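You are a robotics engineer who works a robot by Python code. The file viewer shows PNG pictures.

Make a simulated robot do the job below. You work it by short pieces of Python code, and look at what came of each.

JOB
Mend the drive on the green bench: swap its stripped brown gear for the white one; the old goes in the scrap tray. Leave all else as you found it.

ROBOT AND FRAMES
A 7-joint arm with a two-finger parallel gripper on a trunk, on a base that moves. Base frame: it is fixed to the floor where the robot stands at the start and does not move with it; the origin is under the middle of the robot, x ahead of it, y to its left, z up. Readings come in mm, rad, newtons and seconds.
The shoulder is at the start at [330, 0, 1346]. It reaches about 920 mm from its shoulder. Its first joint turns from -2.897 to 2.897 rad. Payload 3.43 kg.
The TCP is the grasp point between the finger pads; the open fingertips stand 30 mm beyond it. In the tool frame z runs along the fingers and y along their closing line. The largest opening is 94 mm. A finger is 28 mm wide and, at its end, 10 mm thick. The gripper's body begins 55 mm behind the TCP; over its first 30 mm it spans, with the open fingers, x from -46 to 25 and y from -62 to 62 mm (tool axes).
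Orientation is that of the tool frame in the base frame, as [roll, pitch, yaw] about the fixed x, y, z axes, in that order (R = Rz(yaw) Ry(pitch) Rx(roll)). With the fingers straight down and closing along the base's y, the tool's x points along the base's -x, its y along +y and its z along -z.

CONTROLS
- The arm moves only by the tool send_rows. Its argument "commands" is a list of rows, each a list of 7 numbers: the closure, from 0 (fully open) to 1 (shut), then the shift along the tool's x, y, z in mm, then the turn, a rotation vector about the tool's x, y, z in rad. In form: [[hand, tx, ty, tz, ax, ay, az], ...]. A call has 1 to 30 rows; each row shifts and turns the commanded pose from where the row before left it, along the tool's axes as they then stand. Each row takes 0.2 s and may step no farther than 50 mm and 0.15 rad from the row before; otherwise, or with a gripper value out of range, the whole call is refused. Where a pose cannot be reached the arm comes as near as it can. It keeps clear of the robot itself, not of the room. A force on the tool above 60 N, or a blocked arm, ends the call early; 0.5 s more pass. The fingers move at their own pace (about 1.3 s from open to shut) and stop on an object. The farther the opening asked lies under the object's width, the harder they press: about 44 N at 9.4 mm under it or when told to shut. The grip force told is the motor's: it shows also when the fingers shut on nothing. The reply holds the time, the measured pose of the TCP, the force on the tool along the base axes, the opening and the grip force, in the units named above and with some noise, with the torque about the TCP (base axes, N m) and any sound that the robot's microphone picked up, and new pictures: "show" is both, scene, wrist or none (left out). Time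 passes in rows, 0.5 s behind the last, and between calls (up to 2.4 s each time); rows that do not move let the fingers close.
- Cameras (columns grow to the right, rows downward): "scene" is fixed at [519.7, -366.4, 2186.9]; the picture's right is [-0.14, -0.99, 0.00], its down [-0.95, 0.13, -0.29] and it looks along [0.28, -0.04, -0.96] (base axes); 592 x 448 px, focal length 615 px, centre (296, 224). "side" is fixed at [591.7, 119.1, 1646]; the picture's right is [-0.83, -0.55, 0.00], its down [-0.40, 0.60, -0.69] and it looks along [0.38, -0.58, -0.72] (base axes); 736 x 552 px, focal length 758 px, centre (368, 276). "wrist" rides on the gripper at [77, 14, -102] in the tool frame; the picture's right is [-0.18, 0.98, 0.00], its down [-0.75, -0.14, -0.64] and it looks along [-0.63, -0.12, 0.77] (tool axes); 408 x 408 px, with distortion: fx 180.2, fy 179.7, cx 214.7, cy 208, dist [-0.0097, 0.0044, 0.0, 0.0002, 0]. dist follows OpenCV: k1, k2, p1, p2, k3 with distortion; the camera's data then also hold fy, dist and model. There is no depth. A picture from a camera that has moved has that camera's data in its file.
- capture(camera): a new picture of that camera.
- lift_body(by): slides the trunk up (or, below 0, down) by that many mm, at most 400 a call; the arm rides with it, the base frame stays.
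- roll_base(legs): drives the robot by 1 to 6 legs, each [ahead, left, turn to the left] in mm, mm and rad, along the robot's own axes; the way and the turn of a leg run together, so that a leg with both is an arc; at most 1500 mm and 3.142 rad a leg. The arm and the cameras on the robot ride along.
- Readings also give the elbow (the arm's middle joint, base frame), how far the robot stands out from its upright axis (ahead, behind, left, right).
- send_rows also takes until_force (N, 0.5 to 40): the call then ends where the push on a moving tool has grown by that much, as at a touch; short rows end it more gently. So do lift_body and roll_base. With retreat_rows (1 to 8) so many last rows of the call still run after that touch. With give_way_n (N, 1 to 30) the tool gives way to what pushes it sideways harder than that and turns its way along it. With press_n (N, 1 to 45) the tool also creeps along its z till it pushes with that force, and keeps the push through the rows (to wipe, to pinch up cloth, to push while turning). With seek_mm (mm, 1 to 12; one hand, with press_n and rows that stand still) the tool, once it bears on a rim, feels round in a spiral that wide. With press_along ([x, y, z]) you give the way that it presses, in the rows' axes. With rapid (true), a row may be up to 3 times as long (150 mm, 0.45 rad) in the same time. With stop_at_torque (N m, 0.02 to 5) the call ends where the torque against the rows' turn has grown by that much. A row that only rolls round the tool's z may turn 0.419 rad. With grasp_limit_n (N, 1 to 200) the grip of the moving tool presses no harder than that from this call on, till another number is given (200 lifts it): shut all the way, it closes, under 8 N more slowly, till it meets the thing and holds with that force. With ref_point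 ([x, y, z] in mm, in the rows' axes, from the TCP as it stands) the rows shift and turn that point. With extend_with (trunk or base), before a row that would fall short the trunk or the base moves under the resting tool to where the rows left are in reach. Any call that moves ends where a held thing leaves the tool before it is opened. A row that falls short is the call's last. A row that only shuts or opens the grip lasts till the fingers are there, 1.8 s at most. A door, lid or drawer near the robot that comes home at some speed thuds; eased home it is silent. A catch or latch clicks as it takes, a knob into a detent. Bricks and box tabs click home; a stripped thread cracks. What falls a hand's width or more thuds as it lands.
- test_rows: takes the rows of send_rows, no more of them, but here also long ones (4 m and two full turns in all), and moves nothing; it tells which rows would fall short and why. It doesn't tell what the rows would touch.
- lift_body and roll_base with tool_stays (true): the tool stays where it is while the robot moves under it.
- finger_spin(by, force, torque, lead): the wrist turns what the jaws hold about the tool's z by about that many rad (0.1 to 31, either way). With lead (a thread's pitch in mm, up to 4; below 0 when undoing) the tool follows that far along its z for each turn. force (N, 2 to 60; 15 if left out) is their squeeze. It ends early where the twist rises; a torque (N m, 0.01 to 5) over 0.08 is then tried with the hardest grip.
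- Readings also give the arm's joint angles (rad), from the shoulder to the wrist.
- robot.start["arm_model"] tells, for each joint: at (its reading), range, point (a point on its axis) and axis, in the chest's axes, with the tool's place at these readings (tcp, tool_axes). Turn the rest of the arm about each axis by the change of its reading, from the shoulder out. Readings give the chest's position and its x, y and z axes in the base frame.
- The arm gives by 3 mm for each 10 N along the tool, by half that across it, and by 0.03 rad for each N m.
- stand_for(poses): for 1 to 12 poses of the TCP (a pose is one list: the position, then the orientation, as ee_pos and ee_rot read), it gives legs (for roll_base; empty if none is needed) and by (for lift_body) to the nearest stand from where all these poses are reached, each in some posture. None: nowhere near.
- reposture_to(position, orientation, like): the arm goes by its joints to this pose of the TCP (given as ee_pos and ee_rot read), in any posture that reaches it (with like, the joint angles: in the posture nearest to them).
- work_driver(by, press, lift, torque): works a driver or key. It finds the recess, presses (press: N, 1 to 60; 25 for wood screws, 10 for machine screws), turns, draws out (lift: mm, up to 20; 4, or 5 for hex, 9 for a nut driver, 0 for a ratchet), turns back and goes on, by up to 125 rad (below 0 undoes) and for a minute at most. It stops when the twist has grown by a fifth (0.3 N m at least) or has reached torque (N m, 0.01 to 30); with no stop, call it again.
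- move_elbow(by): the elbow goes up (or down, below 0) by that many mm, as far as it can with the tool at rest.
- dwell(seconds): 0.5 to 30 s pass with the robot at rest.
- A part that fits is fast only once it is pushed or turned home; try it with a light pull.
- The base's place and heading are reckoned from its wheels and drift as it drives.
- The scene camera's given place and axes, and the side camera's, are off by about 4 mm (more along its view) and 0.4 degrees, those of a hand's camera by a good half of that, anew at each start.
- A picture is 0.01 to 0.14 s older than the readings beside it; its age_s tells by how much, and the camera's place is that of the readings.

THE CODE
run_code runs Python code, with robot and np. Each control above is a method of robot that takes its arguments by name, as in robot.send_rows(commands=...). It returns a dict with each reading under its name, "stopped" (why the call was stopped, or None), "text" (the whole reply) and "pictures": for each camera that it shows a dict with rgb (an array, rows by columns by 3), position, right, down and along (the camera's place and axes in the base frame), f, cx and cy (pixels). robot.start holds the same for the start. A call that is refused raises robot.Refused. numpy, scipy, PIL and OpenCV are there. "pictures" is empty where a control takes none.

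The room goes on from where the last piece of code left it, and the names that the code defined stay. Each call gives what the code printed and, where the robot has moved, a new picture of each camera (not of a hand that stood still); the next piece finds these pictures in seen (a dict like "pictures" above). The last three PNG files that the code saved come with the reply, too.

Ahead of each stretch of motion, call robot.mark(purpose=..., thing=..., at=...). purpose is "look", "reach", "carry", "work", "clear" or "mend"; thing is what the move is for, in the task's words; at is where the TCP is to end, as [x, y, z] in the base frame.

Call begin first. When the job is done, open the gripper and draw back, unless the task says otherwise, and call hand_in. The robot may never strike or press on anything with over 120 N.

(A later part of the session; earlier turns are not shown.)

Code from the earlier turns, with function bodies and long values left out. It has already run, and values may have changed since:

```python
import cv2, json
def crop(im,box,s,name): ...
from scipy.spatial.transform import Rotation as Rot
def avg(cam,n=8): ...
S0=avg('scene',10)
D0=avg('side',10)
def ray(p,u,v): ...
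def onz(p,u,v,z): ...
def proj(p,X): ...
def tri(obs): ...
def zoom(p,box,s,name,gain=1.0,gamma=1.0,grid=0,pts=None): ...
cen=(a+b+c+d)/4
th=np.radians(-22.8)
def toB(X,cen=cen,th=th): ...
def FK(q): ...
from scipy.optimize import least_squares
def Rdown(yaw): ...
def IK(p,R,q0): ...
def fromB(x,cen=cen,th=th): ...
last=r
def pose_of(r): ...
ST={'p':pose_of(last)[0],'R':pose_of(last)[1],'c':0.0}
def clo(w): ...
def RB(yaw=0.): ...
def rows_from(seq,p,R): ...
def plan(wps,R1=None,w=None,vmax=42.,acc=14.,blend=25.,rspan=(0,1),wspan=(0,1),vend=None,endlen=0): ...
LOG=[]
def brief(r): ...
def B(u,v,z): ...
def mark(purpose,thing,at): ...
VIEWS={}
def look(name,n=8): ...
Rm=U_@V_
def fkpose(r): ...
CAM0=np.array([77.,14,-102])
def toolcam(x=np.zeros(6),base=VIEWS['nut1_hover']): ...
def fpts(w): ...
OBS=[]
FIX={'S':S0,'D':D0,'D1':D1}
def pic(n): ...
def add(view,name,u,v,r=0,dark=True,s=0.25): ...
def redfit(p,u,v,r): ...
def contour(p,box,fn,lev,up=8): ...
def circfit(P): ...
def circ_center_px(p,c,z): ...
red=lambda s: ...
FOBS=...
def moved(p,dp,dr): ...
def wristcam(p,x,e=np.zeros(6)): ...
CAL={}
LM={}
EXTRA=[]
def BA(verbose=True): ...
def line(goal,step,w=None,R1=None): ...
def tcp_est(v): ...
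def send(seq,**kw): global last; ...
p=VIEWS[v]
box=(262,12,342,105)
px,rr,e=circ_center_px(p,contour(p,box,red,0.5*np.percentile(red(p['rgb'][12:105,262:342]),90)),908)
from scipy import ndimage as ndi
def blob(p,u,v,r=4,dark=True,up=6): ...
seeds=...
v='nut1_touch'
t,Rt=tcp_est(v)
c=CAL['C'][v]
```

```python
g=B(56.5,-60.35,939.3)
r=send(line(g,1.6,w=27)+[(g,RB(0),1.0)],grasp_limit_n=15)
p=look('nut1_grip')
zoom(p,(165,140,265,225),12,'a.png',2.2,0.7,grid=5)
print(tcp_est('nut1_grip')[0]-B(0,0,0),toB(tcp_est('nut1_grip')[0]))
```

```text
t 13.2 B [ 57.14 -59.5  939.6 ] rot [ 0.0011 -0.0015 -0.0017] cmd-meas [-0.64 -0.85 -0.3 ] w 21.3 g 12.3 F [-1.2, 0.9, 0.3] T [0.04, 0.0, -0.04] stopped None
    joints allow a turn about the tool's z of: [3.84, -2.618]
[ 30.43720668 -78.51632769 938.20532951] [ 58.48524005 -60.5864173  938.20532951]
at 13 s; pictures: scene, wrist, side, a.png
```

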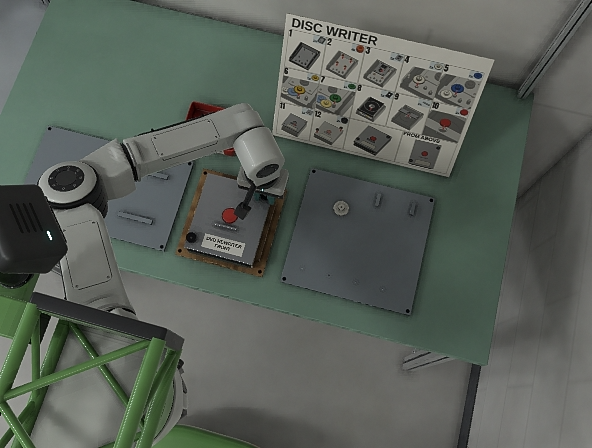

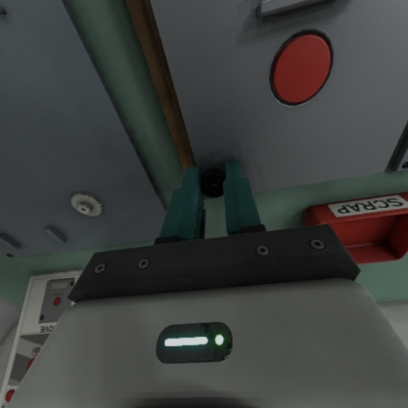

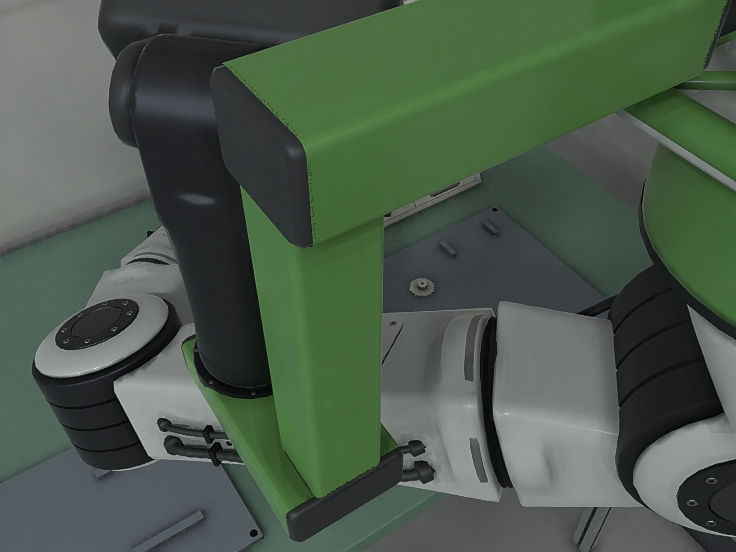

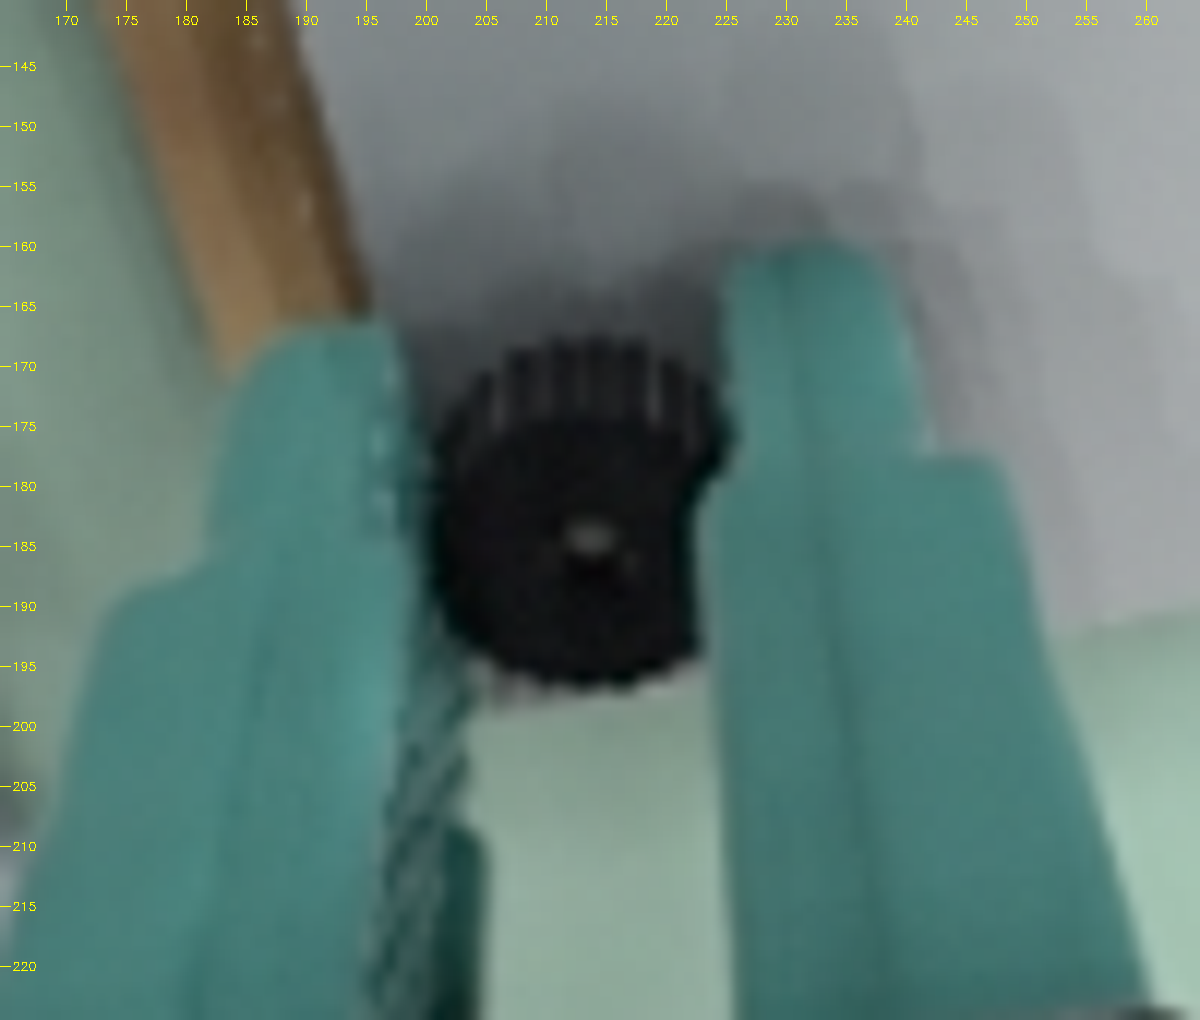

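```python
NUT1_CMD=ST['p'].copy()
mark('work',"far thumb nut of the drive's cover",ST['p']+[0,0,5])
r=robot.finger_spin(by=-31,force=20,torque=0.6,lead=-1.0); last=r; LOG.append(r)
print(r['text']); brief(r)
p=look('nut1_spun')
zoom(p,(165,140,265,225),12,'a.png',2.2,0.7,grid=5)
```

```text
clock: 83.5
ee_pos: [970.1, -356.5, 942.0]
ee_rot: [3.135, -0.003, -1.255]
wrist_force: [-0.5, -0.4, -0.3]
mean force: [-0.24, -0.24, 0.34]
wrist_torque: [-0.03, 0.04, 0.01]
width: 33.6
grip_force: 0.0
joint angles: [-0.757, 0.534, 0.942, 1.728, -0.482, -2.016, -2.618]
elbow: [770.1, -112.5, 1034.4]
trunk travel left (down, up): [-540.0, 70.0]
robot x, y, heading: [259.5, -28.8, -0.401]
stands out: [853.0, 450.0, 307.0, 320.0]
chest position: [566.0, -156.8, 1343.2]
chest axes: [[0.921, -0.3895, -0.0002], [0.3895, 0.921, 0.0], [0.0002, 0.0, 1.0]]
fingers rolled: -17.977
strokes: 7
t 83.5 B [ 57.8  -59.77 942.  ] rot [0.0035 0.0084 2.2845] cmd-meas [-1.3  -0.58 -2.7 ] w 33.6 g 0.0 F [-0.5, -0.4, -0.3] T [-0.03, 0.04, 0.01] stopped None
    mean force: [-0.24, -0.24, 0.34]
    fingers rolled: -17.977
    strokes: 7
at 84 s; pictures: scene, wrist, side, a.png
```

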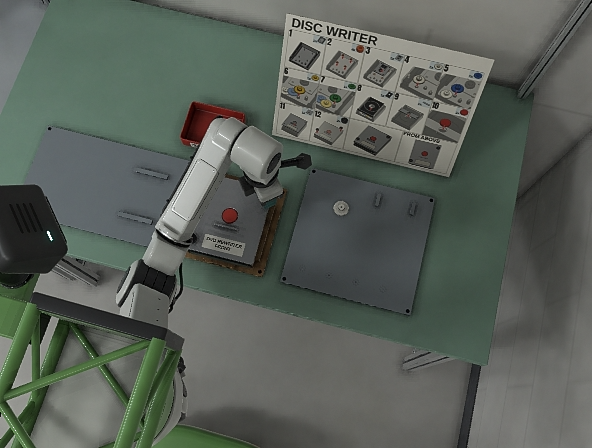

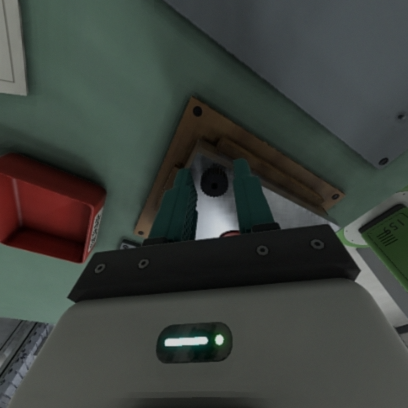

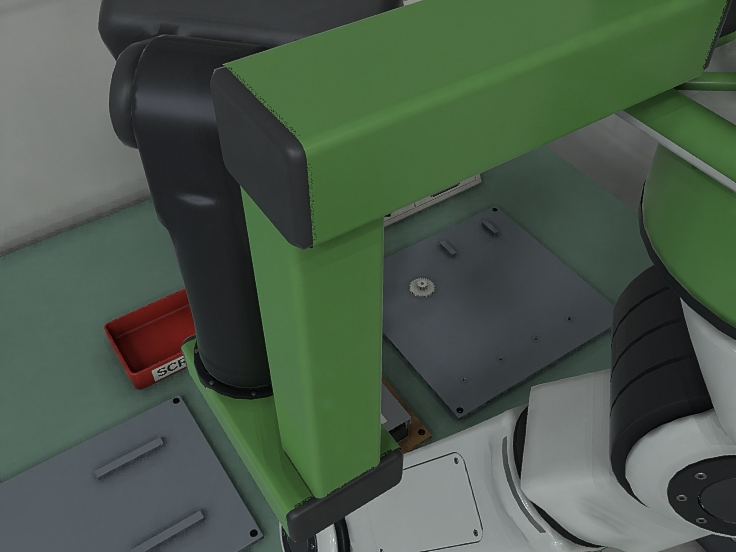

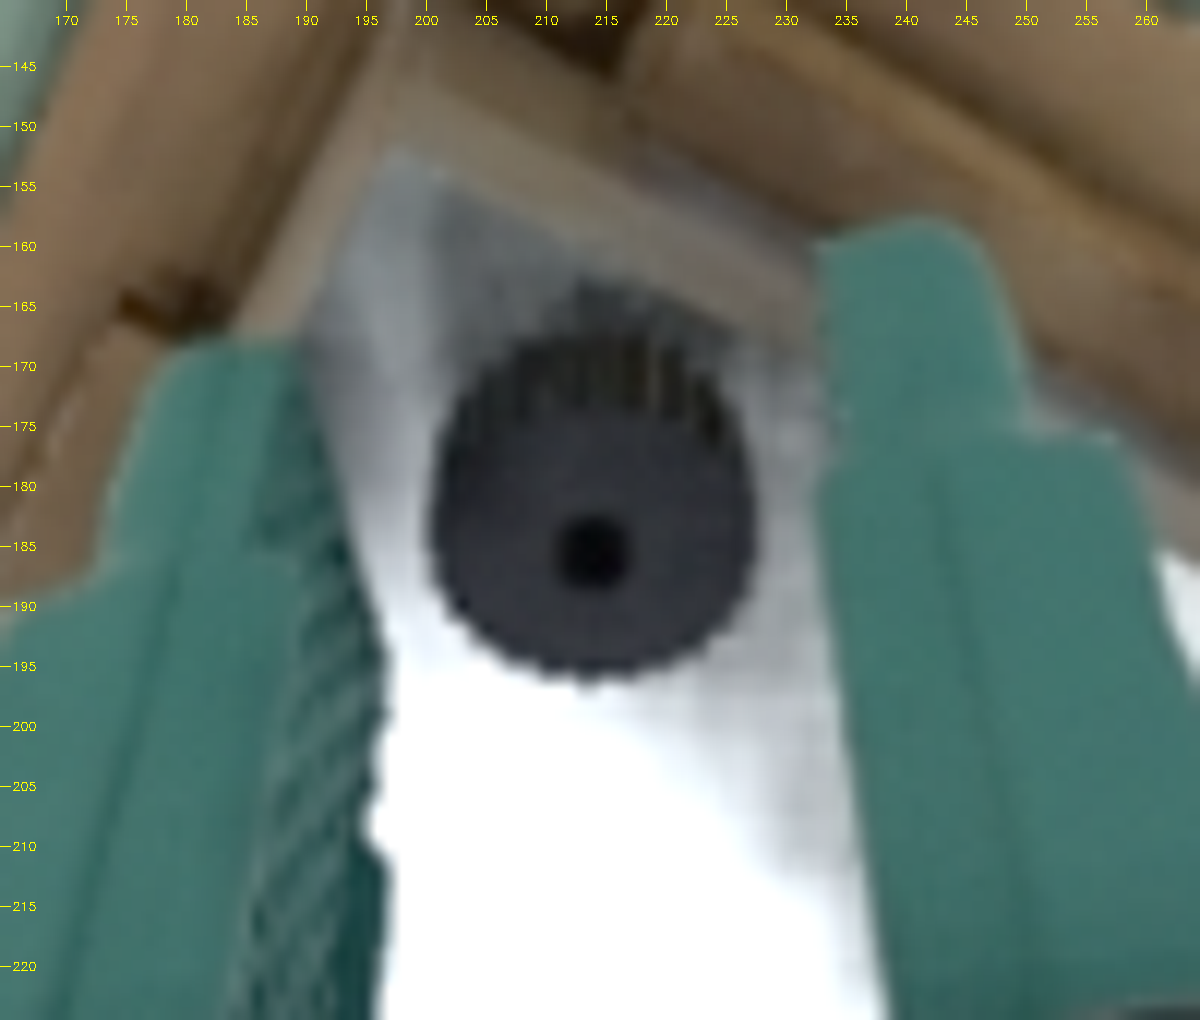

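```python
v='nut1_spun'
add(v,'Bfr',197.5,111,5); add(v,'Bnr',335,196.5,4); add(v,'Rnl',383.5,161,4); add(v,'Bfl',141,232.5,3); add(v,'covFR',197,151.3,s=.6)
BA()
r=robot.finger_spin(by=-31,force=20,torque=0.6,lead=-0.8); last=r; LOG.append(r)
print(r['text']); brief(r)
p=look('nut1_spun2')
zoom(p,(165,140,265,225),12,'a.png',2.2,0.7,grid=5)
```

```text
wrist [ 1.2820e-01  1.1245e+00 -2.4430e-01  1.6000e-03  6.0000e-04  1.0000e-03] sd [0.4279 0.2593 0.5652 0.0011 0.0021 0.0018] pad 1.02 zmat 867.33 0.61 cost 19.8
  Bfl [ 91.13  95.69 865.29] [0.61 0.58 0.64]
  Bfr [ 91.6  -88.35 865.27] [0.4  0.35 0.64]
  Bnl [-98.96  94.93 865.28] [0.65 0.64 0.63]
  Bnr [-98.24 -89.01 865.28] [0.5  0.47 0.63]
  Lfl [101.99 481.29 867.33] [1.6  1.56 0.63]
  Lfr [102.94 136.8  867.32] [0.67 0.59 0.62]
  Lnl [-102.24  480.2   867.33] [1.46 1.6  0.63]
  Lnr [-101.19  135.99  867.33] [0.7  0.7  0.63]
  Rfl [ 159.06 -144.09  867.33] [0.65 0.6  0.63]
  Rfr [ 160.18 -418.54  867.34] [0.87 0.88 0.63]
  Rnl [-100.09 -145.14  867.33] [0.53 0.46 0.61]
  Rnr [ -99.13 -419.4   867.33] [0.83 0.79 0.63]
  covFL [ 77.58  79.25 908.05] [0.71 0.61 0.38]
  covFR [ 79.45 -72.43 907.7 ] [0.47 0.42 0.4 ]
  nutF [ 58.59 -60.56 918.42] [0.79 0.54 1.57]
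  nutN [-75.2   67.22 920.31] [1.02 0.83 1.98]
  puck [ -3.86   3.49 908.16] [0.49 0.55 1.44]
  white [  88.11 -225.87  877.51] [0.59 0.98 1.12]
  nut1_hover [-0.0492 -0.2921 -0.0411 -0.0007  0.0003 -0.    ]
  nut1_low [ 7.992e-01  1.136e-01  2.158e-01  6.000e-04 -9.000e-04  6.000e-04]
  nut1_spun [-4.088e-01  4.722e-01  7.850e-02  3.000e-04  3.000e-04 -2.000e-04]
  nut1_touch [ 1.400e-03 -1.245e-01  3.727e-01 -2.000e-04 -1.000e-04 -2.000e-04]
  w1 [-2.416e-01 -1.370e-01 -2.233e-01 -2.000e-04  6.000e-04 -2.000e-04]
  resid ('nut1_touch', 'covFR') [-0.03  1.55]
clock: 123.8
ee_pos: [970.0, -356.1, 948.7]
ee_rot: [3.134, -0.012, -1.251]
wrist_force: [-0.4, -0.4, 0.0]
wrist_torque: [-0.01, -0.04, 0.0]
width: 20.8
grip_force: 16.7
joint angles: [-0.775, 0.559, 0.97, 1.737, -0.52, -2.014, -2.651]
elbow: [776.8, -107.2, 1042.7]
trunk travel left (down, up): [-539.0, 71.0]
robot x, y, heading: [259.5, -28.8, -0.401]
stands out: [854.0, 450.0, 307.0, 320.0]
chest position: [566.0, -156.8, 1343.2]
chest axes: [[0.921, -0.3895, -0.0002], [0.3895, 0.921, -0.0001], [0.0002, 0.0, 1.0]]
fingers rolled: -9.425
strokes: 4
stopped: it has come off its thread and is still held
t 123.8 B [ 57.55 -59.44 948.7 ] rot [-0.0032  0.0176  2.2884] cmd-meas [-1.05 -0.91 -9.4 ] w 20.8 g 16.7 F [-0.4, -0.4, 0.0] T [-0.01, -0.04, 0.0] stopped it has come off its thread and is still held
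    fingers rolled: -9.425
    strokes: 4
    stopped: it has come off its thread and is still held
at 124 s; pictures: scene, wrist, side, a.png
```

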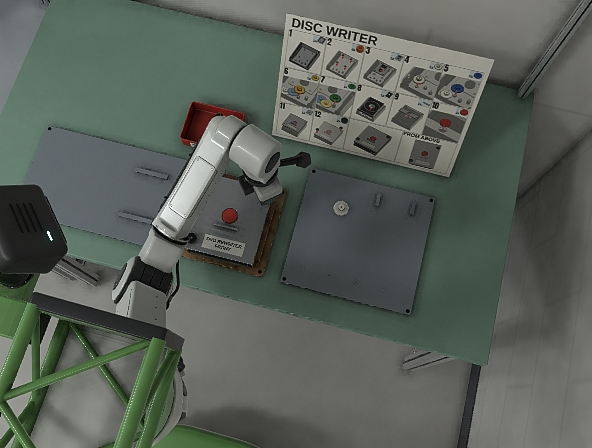

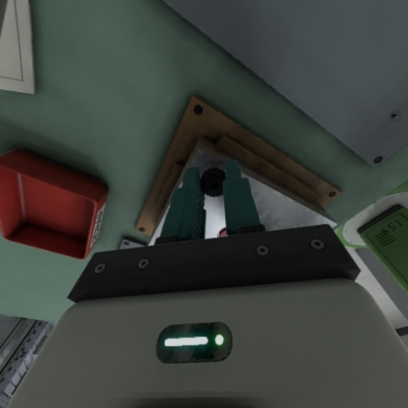

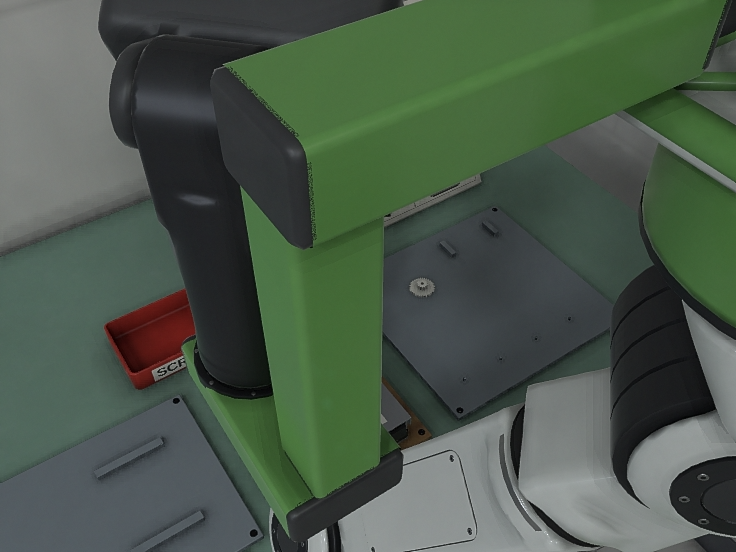

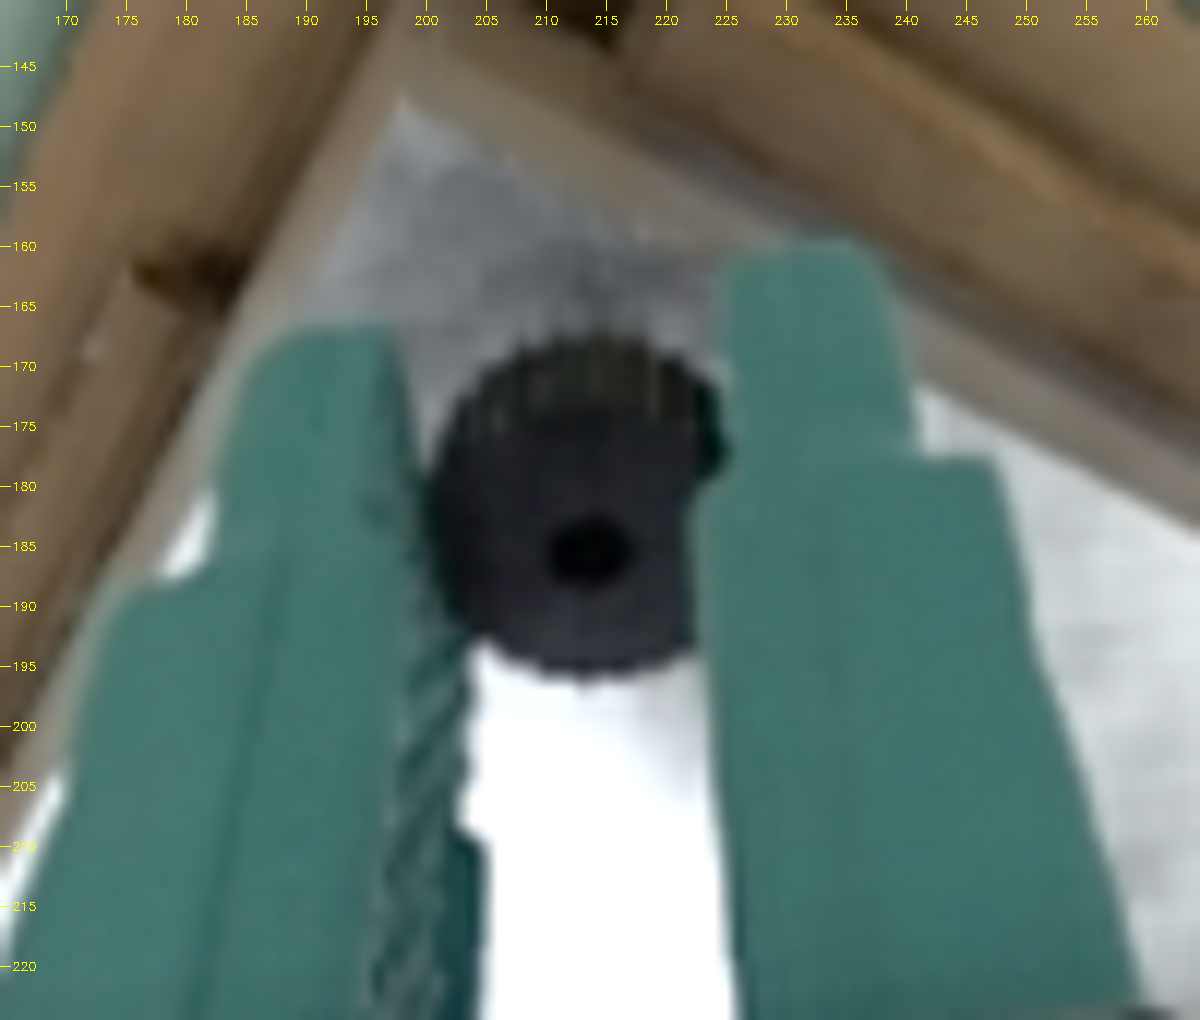

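```python
def yaw_of(R): 
    M=R@RB(0).T; return np.arctan2(M[1,0]-M[0,1],M[0,0]+M[1,1])
def campose(p):
    c=wristcam(p,CAL['w']); x=CAL['w']
    Rt=np.array([c['right'],c['down'],c['along']]).T@(Rot.from_rotvec(x[3:]).as_matrix()@Rm).T
    return c['position']-Rt@(CAM0+x[:3]),Rt
def fused(p=None,show=True):
    p=p or robot.capture(camera='wrist')['pictures']['wrist']
    a,Ra=campose(p); b,Rb=pose_of(last); c,Rc=fkpose(last)
    if show:
        y=yaw_of(Ra)
        for nm,P,R in(('cam',a,Ra),('ee',b,Rb),('fk',c,Rc),('cmd',ST['p'],ST['R'])): print('  ',nm,toB(P).round(2),Rot.from_matrix(R@RB(y).T).as_rotvec().round(4),'yaw',round(y,4))
    return 0.5*(a+b),Rot.from_matrix([Ra,Rb,Rc]).mean([2,1,2]).as_matrix()
P,R=fused()
ST['p']=np.r_[B(58.2,-60.4,0)[:2],948.5]; ST['R']=RB(yaw_of(R)); ST['c']=1.0
N1=(20,-180)
mark('carry',"far thumb nut of the drive's cover",B(*N1,897))
seq=plan([ST['p']+[0,0,28],B(*N1,965),B(*N1,906)],RB(0.9),rspan=(0.08,0.92),blend=30)
print(len(seq),robot.test_rows(commands=rows_from(seq,ST['p'],ST['R']))['text'])
r=send(seq); print(r['elbow'],toB(r['elbow']),r['joint angles'])
p=look('nut1_carry'); fused(p)
zoom(p,(0,0,408,260),3.3,'b.png',1.6,grid=20)
```

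```text
cam [ 57.4  -59.71 948.98] [-0.0114  0.0038  0.    ] yaw 2.2902
   ee [ 57.55 -59.44 948.7 ] [-0.0138  0.0034 -0.0017] yaw 2.2902
   fk [ 58.04 -58.69 949.84] [-0.0136  0.002  -0.0006] yaw 2.2902
   cmd [ 56.5  -60.35 939.3 ] [-0.     -0.     -2.2902] yaw 2.2902
14 every row is in reach
t 127.0 B [  16.81 -179.29  907.3 ] rot [-0.0134  0.0066  0.8976] cmd-meas [ 3.19 -0.71 -1.3 ] w 20.8 g 16.5 F [-0.5, -0.1, -0.6] T [-0.03, 0.03, -0.03] stopped None
    joints allow a turn about the tool's z of: [5.061, -1.571]
[862.8, -118.2, 1118.5] [-133.46577971  118.32952184 1118.5       ] [-0.658, 0.922, 1.578, 1.66, -0.927, -1.606, -1.887]
   cam [  18.23 -178.14  906.42] [-0.0134 -0.0005  0.    ] yaw 0.8972
   ee [  16.81 -179.29  907.3 ] [-0.0144  0.0001  0.0004] yaw 0.8972
   fk [  16.52 -179.28  907.68] [-0.0133  0.0011 -0.0008] yaw 0.8972
   cmd [  20. -180.  906.] [0.     0.     0.0028] yaw 0.8972
at 127 s; pictures: scene, wrist, side, b.png
```

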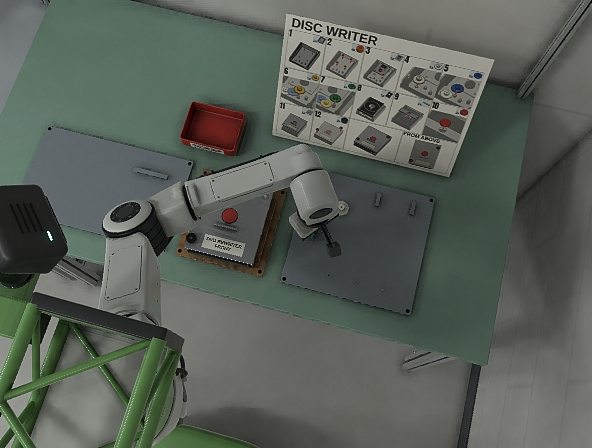

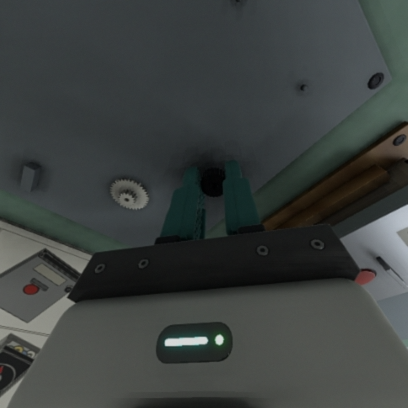

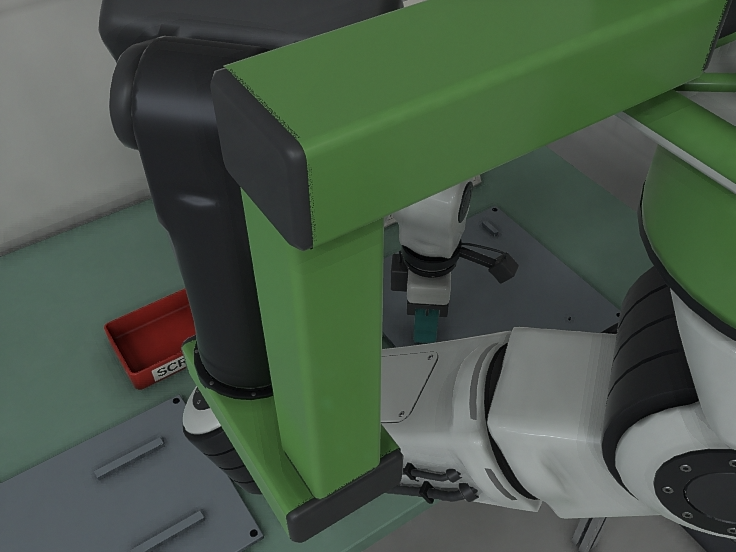

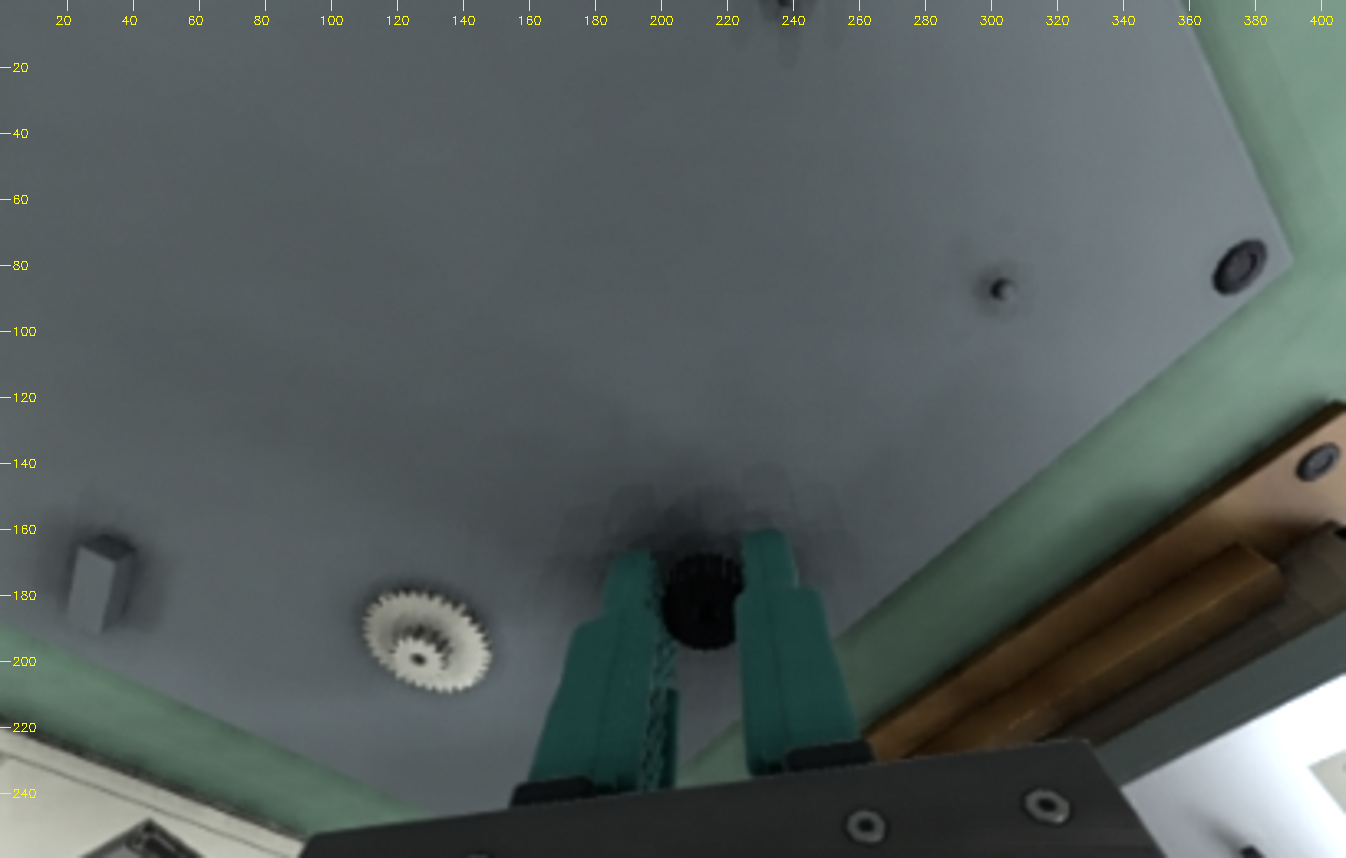

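```python
v='nut1_carry'
add(v,'Rnl',375.3,80.5,s=.4); add(v,'Bnr',399,139.5,s=.4); add(v,'white',126.3,199.2,s=.3); add(v,'puck',364.5,276,s=3)
def sync(p=None):
    P,R=fused(p,False); ST['p'],ST['R']=P,R
sync(VIEWS[v])
b=toB(ST['p'])
r=send(line(B(b[0],b[1],901),2.5,R1=RB(0.9))+[(B(b[0],b[1],901-1.2*i),RB(0.9),1.0) for i in range(1,8)],until_force=2.5)
p=look('nut1_down'); fused(p)
zoom(p,(165,140,265,225),12,'a.png',2.2,0.7,grid=5)
```

```text
t 128.6 B [  18.03 -179.1   901.3 ] rot [-0.007   0.0027  0.8985] cmd-meas [-0.51  0.39  0.  ] w 20.8 g 17.1 F [0.0, -0.3, 2.7] T [-0.02, 0.01, 0.0] stopped stopped in row 6: the force on the tool changed by as much as was asked; the commanded pose now lies on the row's line, as far along as the tool got
    joints allow a turn about the tool's z of: [5.061, -1.745]
    stopped in row 6: the force on the tool changed by as much as was asked; the commanded pose now lies on the row's line, as far along as the tool got
   cam [  18.33 -178.38  899.55] [-0.004  -0.0007  0.    ] yaw 0.8984
   ee [  18.03 -179.1   901.3 ] [-0.0072 -0.0005  0.0002] yaw 0.8984
   fk [  17.74 -180.34  900.94] [-0.0063 -0.0009 -0.0006] yaw 0.8984
   cmd [  17.52 -178.72  901.3 ] [0.     0.     0.0016] yaw 0.8984
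at 129 s; pictures: scene, wrist, side, a.png
```

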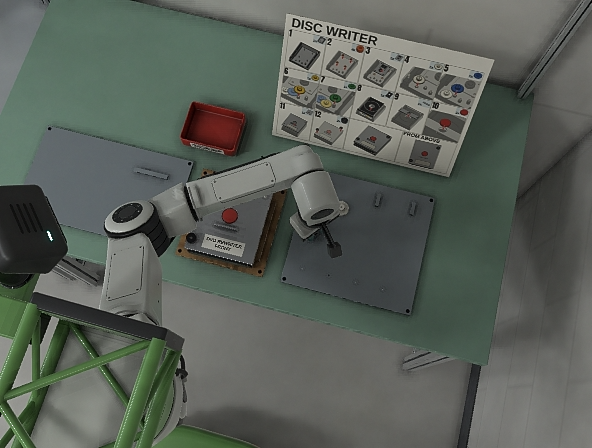

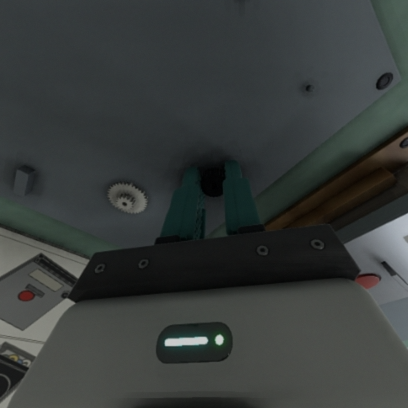

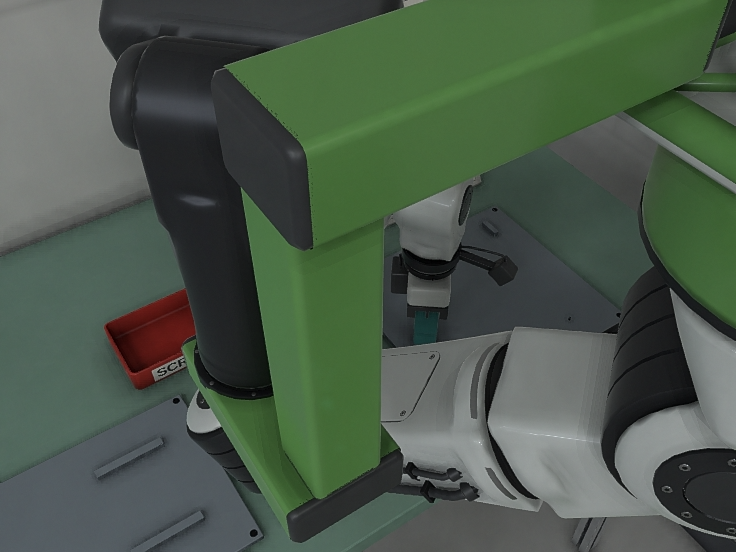

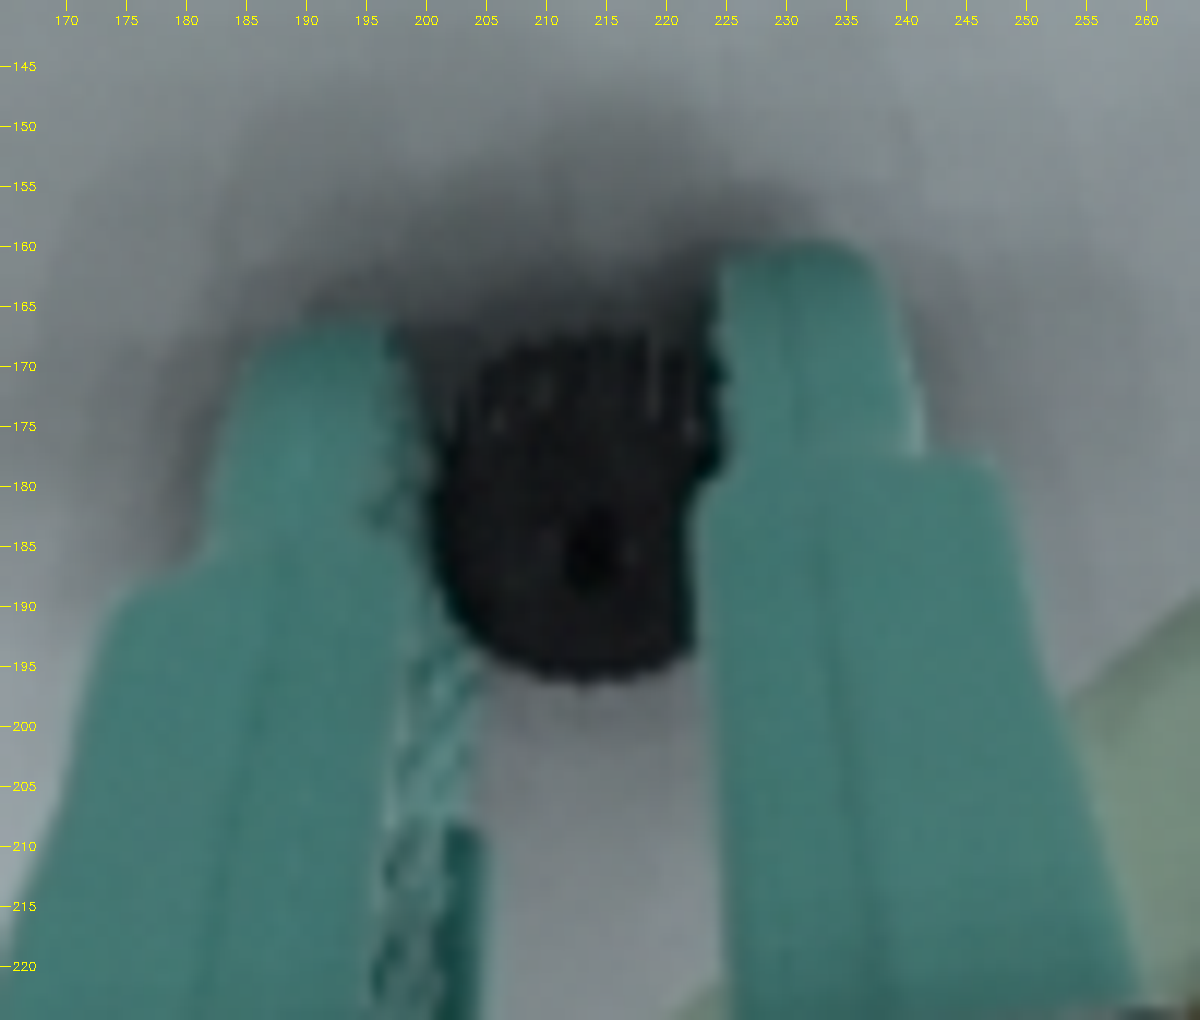

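```python
NUT1_REST=toB(fused(VIEWS['nut1_down'],False)[0]); print(NUT1_REST)
mark('clear',"far thumb nut of the drive's cover",ST['p']+[0,0,40])
r=send([(ST['p'],ST['R'],clo(34))])
n=toB(LM['nutN'])
mark('reach',"near thumb nut of the drive's cover",B(n[0],n[1],939))
seq=plan([ST['p']+[0,0,80],B(n[0],n[1],982),B(n[0],n[1],954)],RB(-1.0),w=38,rspan=(0.08,0.92),blend=35)
print(len(seq),robot.test_rows(commands=rows_from(seq,ST['p'],ST['R']))['text'])
r=send(seq); print(toB(r['elbow']),r['joint angles'])
p=look('nut2_low'); fused(p)
c=wristcam(p,CAL['w'])
zoom(p,(165,140,265,225),12,'a.png',2.2,0.7,grid=5,pts=proj(c,[LM['nutN']])-.5)
zoom(p,(0,0,408,260),3.3,'b.png',1.6,grid=20,pts=proj(c,[LM[k] for k in LM])-.5)
```

```text
[  18.18108961 -178.7423361   900.42565464]
t 129.6 B [  18.14 -178.84  900.4 ] rot [ 0.0027 -0.0009  0.8985] cmd-meas [-0.62  0.12  0.9 ] w 34.7 g 0.1 F [-0.8, 1.0, -0.1] T [0.0, 0.0, 0.0] stopped None
    mean force: [-0.2, -0.26, 0.59]
    joints allow a turn about the tool's z of: [5.061, -1.745]
19 every row is in reach
t 134.1 B [-73.85  66.05 956.7 ] rot [-0.0048  0.001  -0.9977] cmd-meas [-1.35  1.17 -2.7 ] w 38.7 g 0.1 F [0.0, -0.3, 0.3] T [0.0, -0.03, 0.0] stopped None
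    joints allow a turn about the tool's z of: [0.698, -3.665]
[-281.11556971  310.09703607 1251.3       ] [-1.346, 1.354, 1.955, 2.04, -1.197, -1.339, 0.216]
   cam [-72.25  64.7  953.47] [-0.0009  0.001  -0.    ] yaw -0.9974
   ee [-73.85  66.05 956.7 ] [-0.0036  0.003  -0.0002] yaw -0.9974
   fk [-74.75  64.73 955.88] [-0.0014  0.0018 -0.0008] yaw -0.9974
   cmd [-75.2   67.22 954.  ] [ 0.      0.     -0.0026] yaw -0.9974
at 134 s; pictures: scene, wrist, side, a.png, b.png
```

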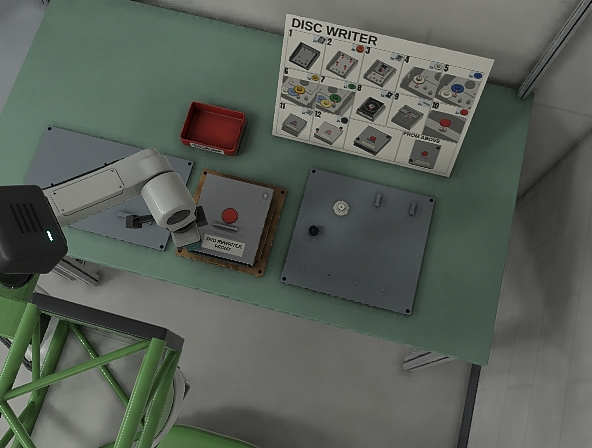

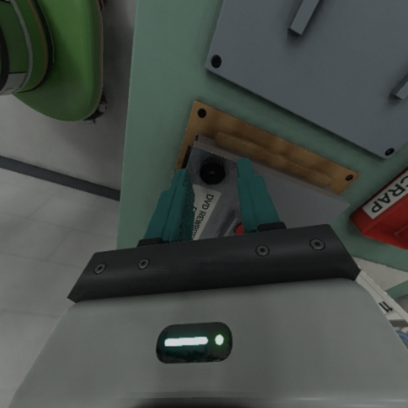

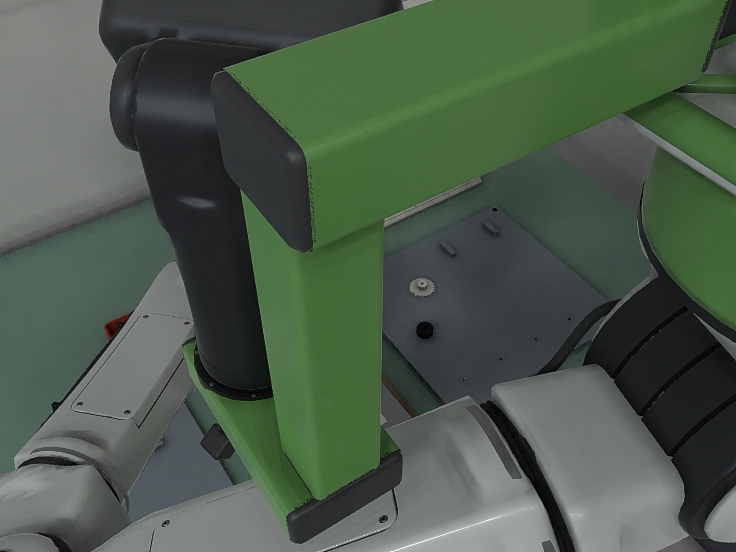

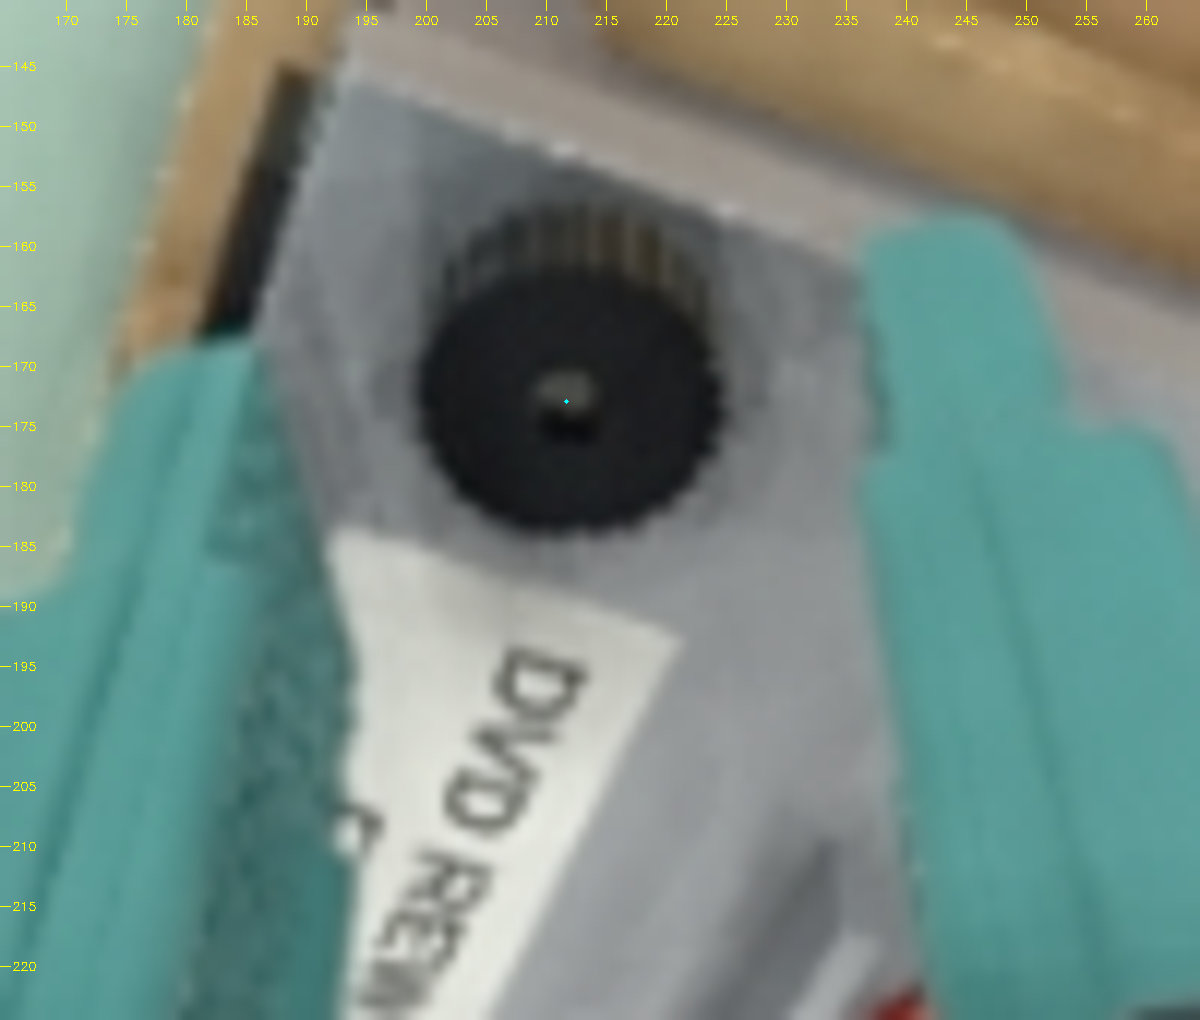

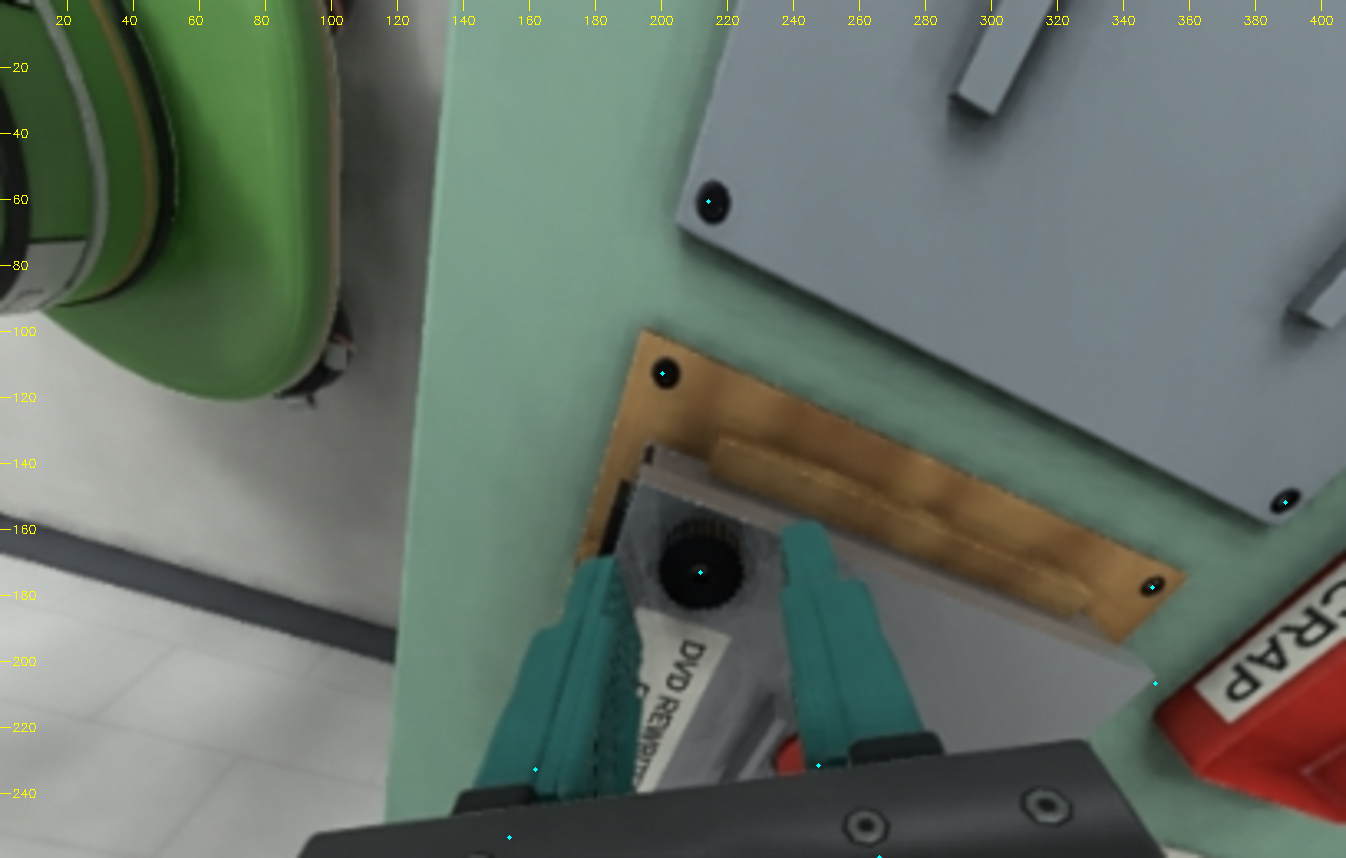

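```python
import inspect
def BA(verbose=True,only=None):
    names=sorted({o[1] for o in OBS}); wv=sorted({o[0] for o in OBS if o[0] not in FIX})
    X0=[]
    for n in names:
        ob=[(pic(o[0]),o[2],o[3]) for o in OBS if o[1]==n]
        X0.append(LM[n] if n in LM else (tri(ob)[0] if len(ob)>1 else onz(*ob[0],880)))
    nv=len(wv); x0=np.r_[np.zeros(20),np.zeros(6*nv),np.ravel(X0)]; x0[19]=867
    if 'x20' in CAL: x0[:20]=CAL['x20']
    for i,v in enumerate(wv):
        if v in CAL['e']: x0[20+6*i:26+6*i]=CAL['e'][v]
    flat=[i for i,n in enumerate(names) if n[0] in 'LR' and len(n)==3]
    byv={}
    for k,o in enumerate(OBS): byv.setdefault(o[0],[]).append(k)
    idx=np.array([names.index(o[1]) for o in OBS]); uv=np.array([o[2:4] for o in OBS]); sg_=np.array([o[4] for o in OBS])
    FP=np.array([[xx,sg*w/2,30] for w,xx,sg,u,v in FOBS]); FS=np.array([[0,sg,0] for w,xx,sg,u,v in FOBS]); FU=np.array([[u+.5,v+.5] for w,xx,sg,u,v in FOBS])
    def cams(x):
        C={'S':moved(S0,x[6:9],x[9:12]),'D':moved(D0,x[12:15],x[15:18])}
        for k in FIX: C[k]=C[k[0]]
        for i,v in enumerate(wv): C[v]=wristcam(VIEWS[v],x[:6],x[20+6*i:26+6*i])
        return C
    def f(x,det=False):
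        C=cams(x); X=x[20+6*nv:].reshape(-1,3); R_=np.zeros((len(OBS),2))
        for v,ks in byv.items(): R_[ks]=(proj(C[v],X[idx[ks]])-uv[ks])/sg_[ks,None]
        if det: return R_
        res=[R_.ravel(),((proj(toolcam(x[:6]),FP+FS*x[18])-FU)/0.5).ravel()]
        res+= [x[:3]/2,x[3:6]/0.004,x[6:9]/6,x[9:12]/0.008,x[12:15]/6,x[15:18]/0.008,[x[18]/2]]
        res.append((x[20:20+6*nv].reshape(-1,6)/np.array([.7,.7,.7,.0015,.0015,.0015])).ravel())
        res.append((X[flat,2]-x[19])/0.15)
        for fn in EXTRA: res.append(np.atleast_1d(fn(dict(zip(names,X)))))
        return np.concatenate(res)
    s=least_squares(f,x0,x_scale='jac',loss='soft_l1',f_scale=2,max_nfev=12); x=s.x
    cov=np.linalg.pinv(s.jac.T@s.jac); sd=np.sqrt(np.diag(cov))
    CAL['w']=x[:6]; CAL['x20']=x[:20]; CAL['C']=cams(x); CAL['zmat']=x[19]; CAL['e']={v:x[20+6*i:26+6*i] for i,v in enumerate(wv)}
    for n,X in zip(names,x[20+6*nv:].reshape(-1,3)): LM[n]=X
    print('wrist',x[:6].round(4).tolist(),'sd',sd[:6].round(4).tolist(),'pad',x[18].round(2),'zmat',x[19].round(2),sd[19].round(2),'cost',round(s.cost,1))
    for i,n in enumerate(names):
        if verbose or (only and n in only): print(' ',n,toB(LM[n],cen,th).round(2),sd[20+6*nv+3*i:23+6*nv+3*i].round(2))
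    if verbose:
        for v in wv: print(' ',v,CAL['e'][v].round(4).tolist())
    for o,rr in zip(OBS,f(x,True)):
        if np.abs(rr).max()>2.5: print('  resid',o[:2],(rr*o[4]).round(2))
np.set_printoptions(suppress=True,linewidth=160)
v='nut2_low'
add(v,'Lnr',215.5,60.8,7); add(v,'Bnl',201.3,112.7,5); add(v,'Lfr',389,151.3,5); add(v,'Bfl',349,177,4); add(v,'nutN',211.8,173.0,s=.3); add(v,'covNL',193,145.6,s=.5)
add('S','covNL',183.5,247,s=.5); add('D','covNL',295.5,484,s=.7)
add('nut1_touch','covFR',204.7,196.5,s=2); add('nut1_low','covFR',206,190,s=2)
EXTRA[:]=[lambda X:[(X[k][2]-908)/0.4 for k in('covFR','covFL','covNL')],lambda X:[(X[k][2]-X['Bnl'][2])/0.2 for k in('Bfl','Bfr','Bnr')],lambda X:(X['nutF'][2]-X['nutN'][2])/0.2]
BA()
t,Rt=tcp_est(v); print('tcp est',toB(t),'cmd',toB(ST['p']), 'nut in tool',Rt.T@(LM['nutN']-t))
```

```text
wrist [0.2147, 0.6133, -0.2063, 0.0002, 0.0003, -0.0004] sd [0.4416, 0.2831, 0.5771, 0.0012, 0.0022, 0.0019] pad 1.03 zmat 867.17 0.57 cost 26.5
  Bfl [ 91.19  95.83 865.01] [0.6  0.56 0.6 ]
  Bfr [ 91.81 -88.43 865.07] [0.44 0.39 0.59]
  Bnl [-98.85  94.94 865.04] [0.58 0.57 0.58]
  Bnr [-98.18 -89.16 865.07] [0.48 0.47 0.58]
  Lfl [102.   481.8  867.17] [1.57 1.51 0.58]
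  Lfr [102.87 137.01 867.17] [0.65 0.59 0.57]
  Lnl [-102.5   480.31  867.17] [1.44 1.53 0.58]
  Lnr [-101.09  135.98  867.12] [0.62 0.61 0.58]
  Rfl [ 159.57 -144.21  867.18] [0.66 0.62 0.58]
  Rfr [ 160.8  -418.65  867.16] [0.92 0.92 0.58]
  Rnl [ -99.9  -145.33  867.18] [0.49 0.48 0.56]
  Rnr [ -98.66 -419.96  867.2 ] [0.82 0.85 0.58]
  covFL [ 77.55  79.33 908.01] [0.72 0.61 0.38]
  covFR [ 79.86 -72.65 907.87] [0.54 0.49 0.38]
  covNL [-97.63  78.24 907.69] [0.65 0.65 0.43]
  nutF [ 58.06 -60.67 919.48] [0.59 0.46 1.04]
  nutN [-75.74  66.59 919.53] [0.58 0.72 1.03]
  puck [ -3.92   3.25 908.19] [0.51 0.55 1.38]
  white [  88.43 -226.04  877.46] [0.6  0.64 0.78]
  nut1_carry [-0.1034, -0.6006, 0.0944, -0.0007, -0.0001, -0.0001]
  nut1_hover [0.0094, -0.2331, 0.0806, -0.0013, 0.0004, 0.0001]
  nut1_low [0.8461, 0.1831, 0.2842, 0.0002, -0.0009, 0.0007]
  nut1_spun [-0.4907, 0.3006, -0.0882, 0.0004, 0.0, -0.0006]
  nut1_touch [0.0402, -0.0721, 0.4294, -0.0002, -0.0002, -0.0005]
  nut2_low [-0.7045, 0.382, 0.5954, 0.0003, 0.0006, -0.0004]
  w1 [-0.2345, -0.4833, -0.2883, -0.0009, 0.0009, -0.0006]
  resid ('nut1_carry', 'puck') [-7.53  2.28]
tcp est [-73.14217366  64.77392921 954.04941605] cmd [-75.1989717   67.21866269 954.        ] nut in tool [ 2.95288176 -1.14258322 34.51919625]
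at 134 s; pictures: none, as the robot has not moved
```

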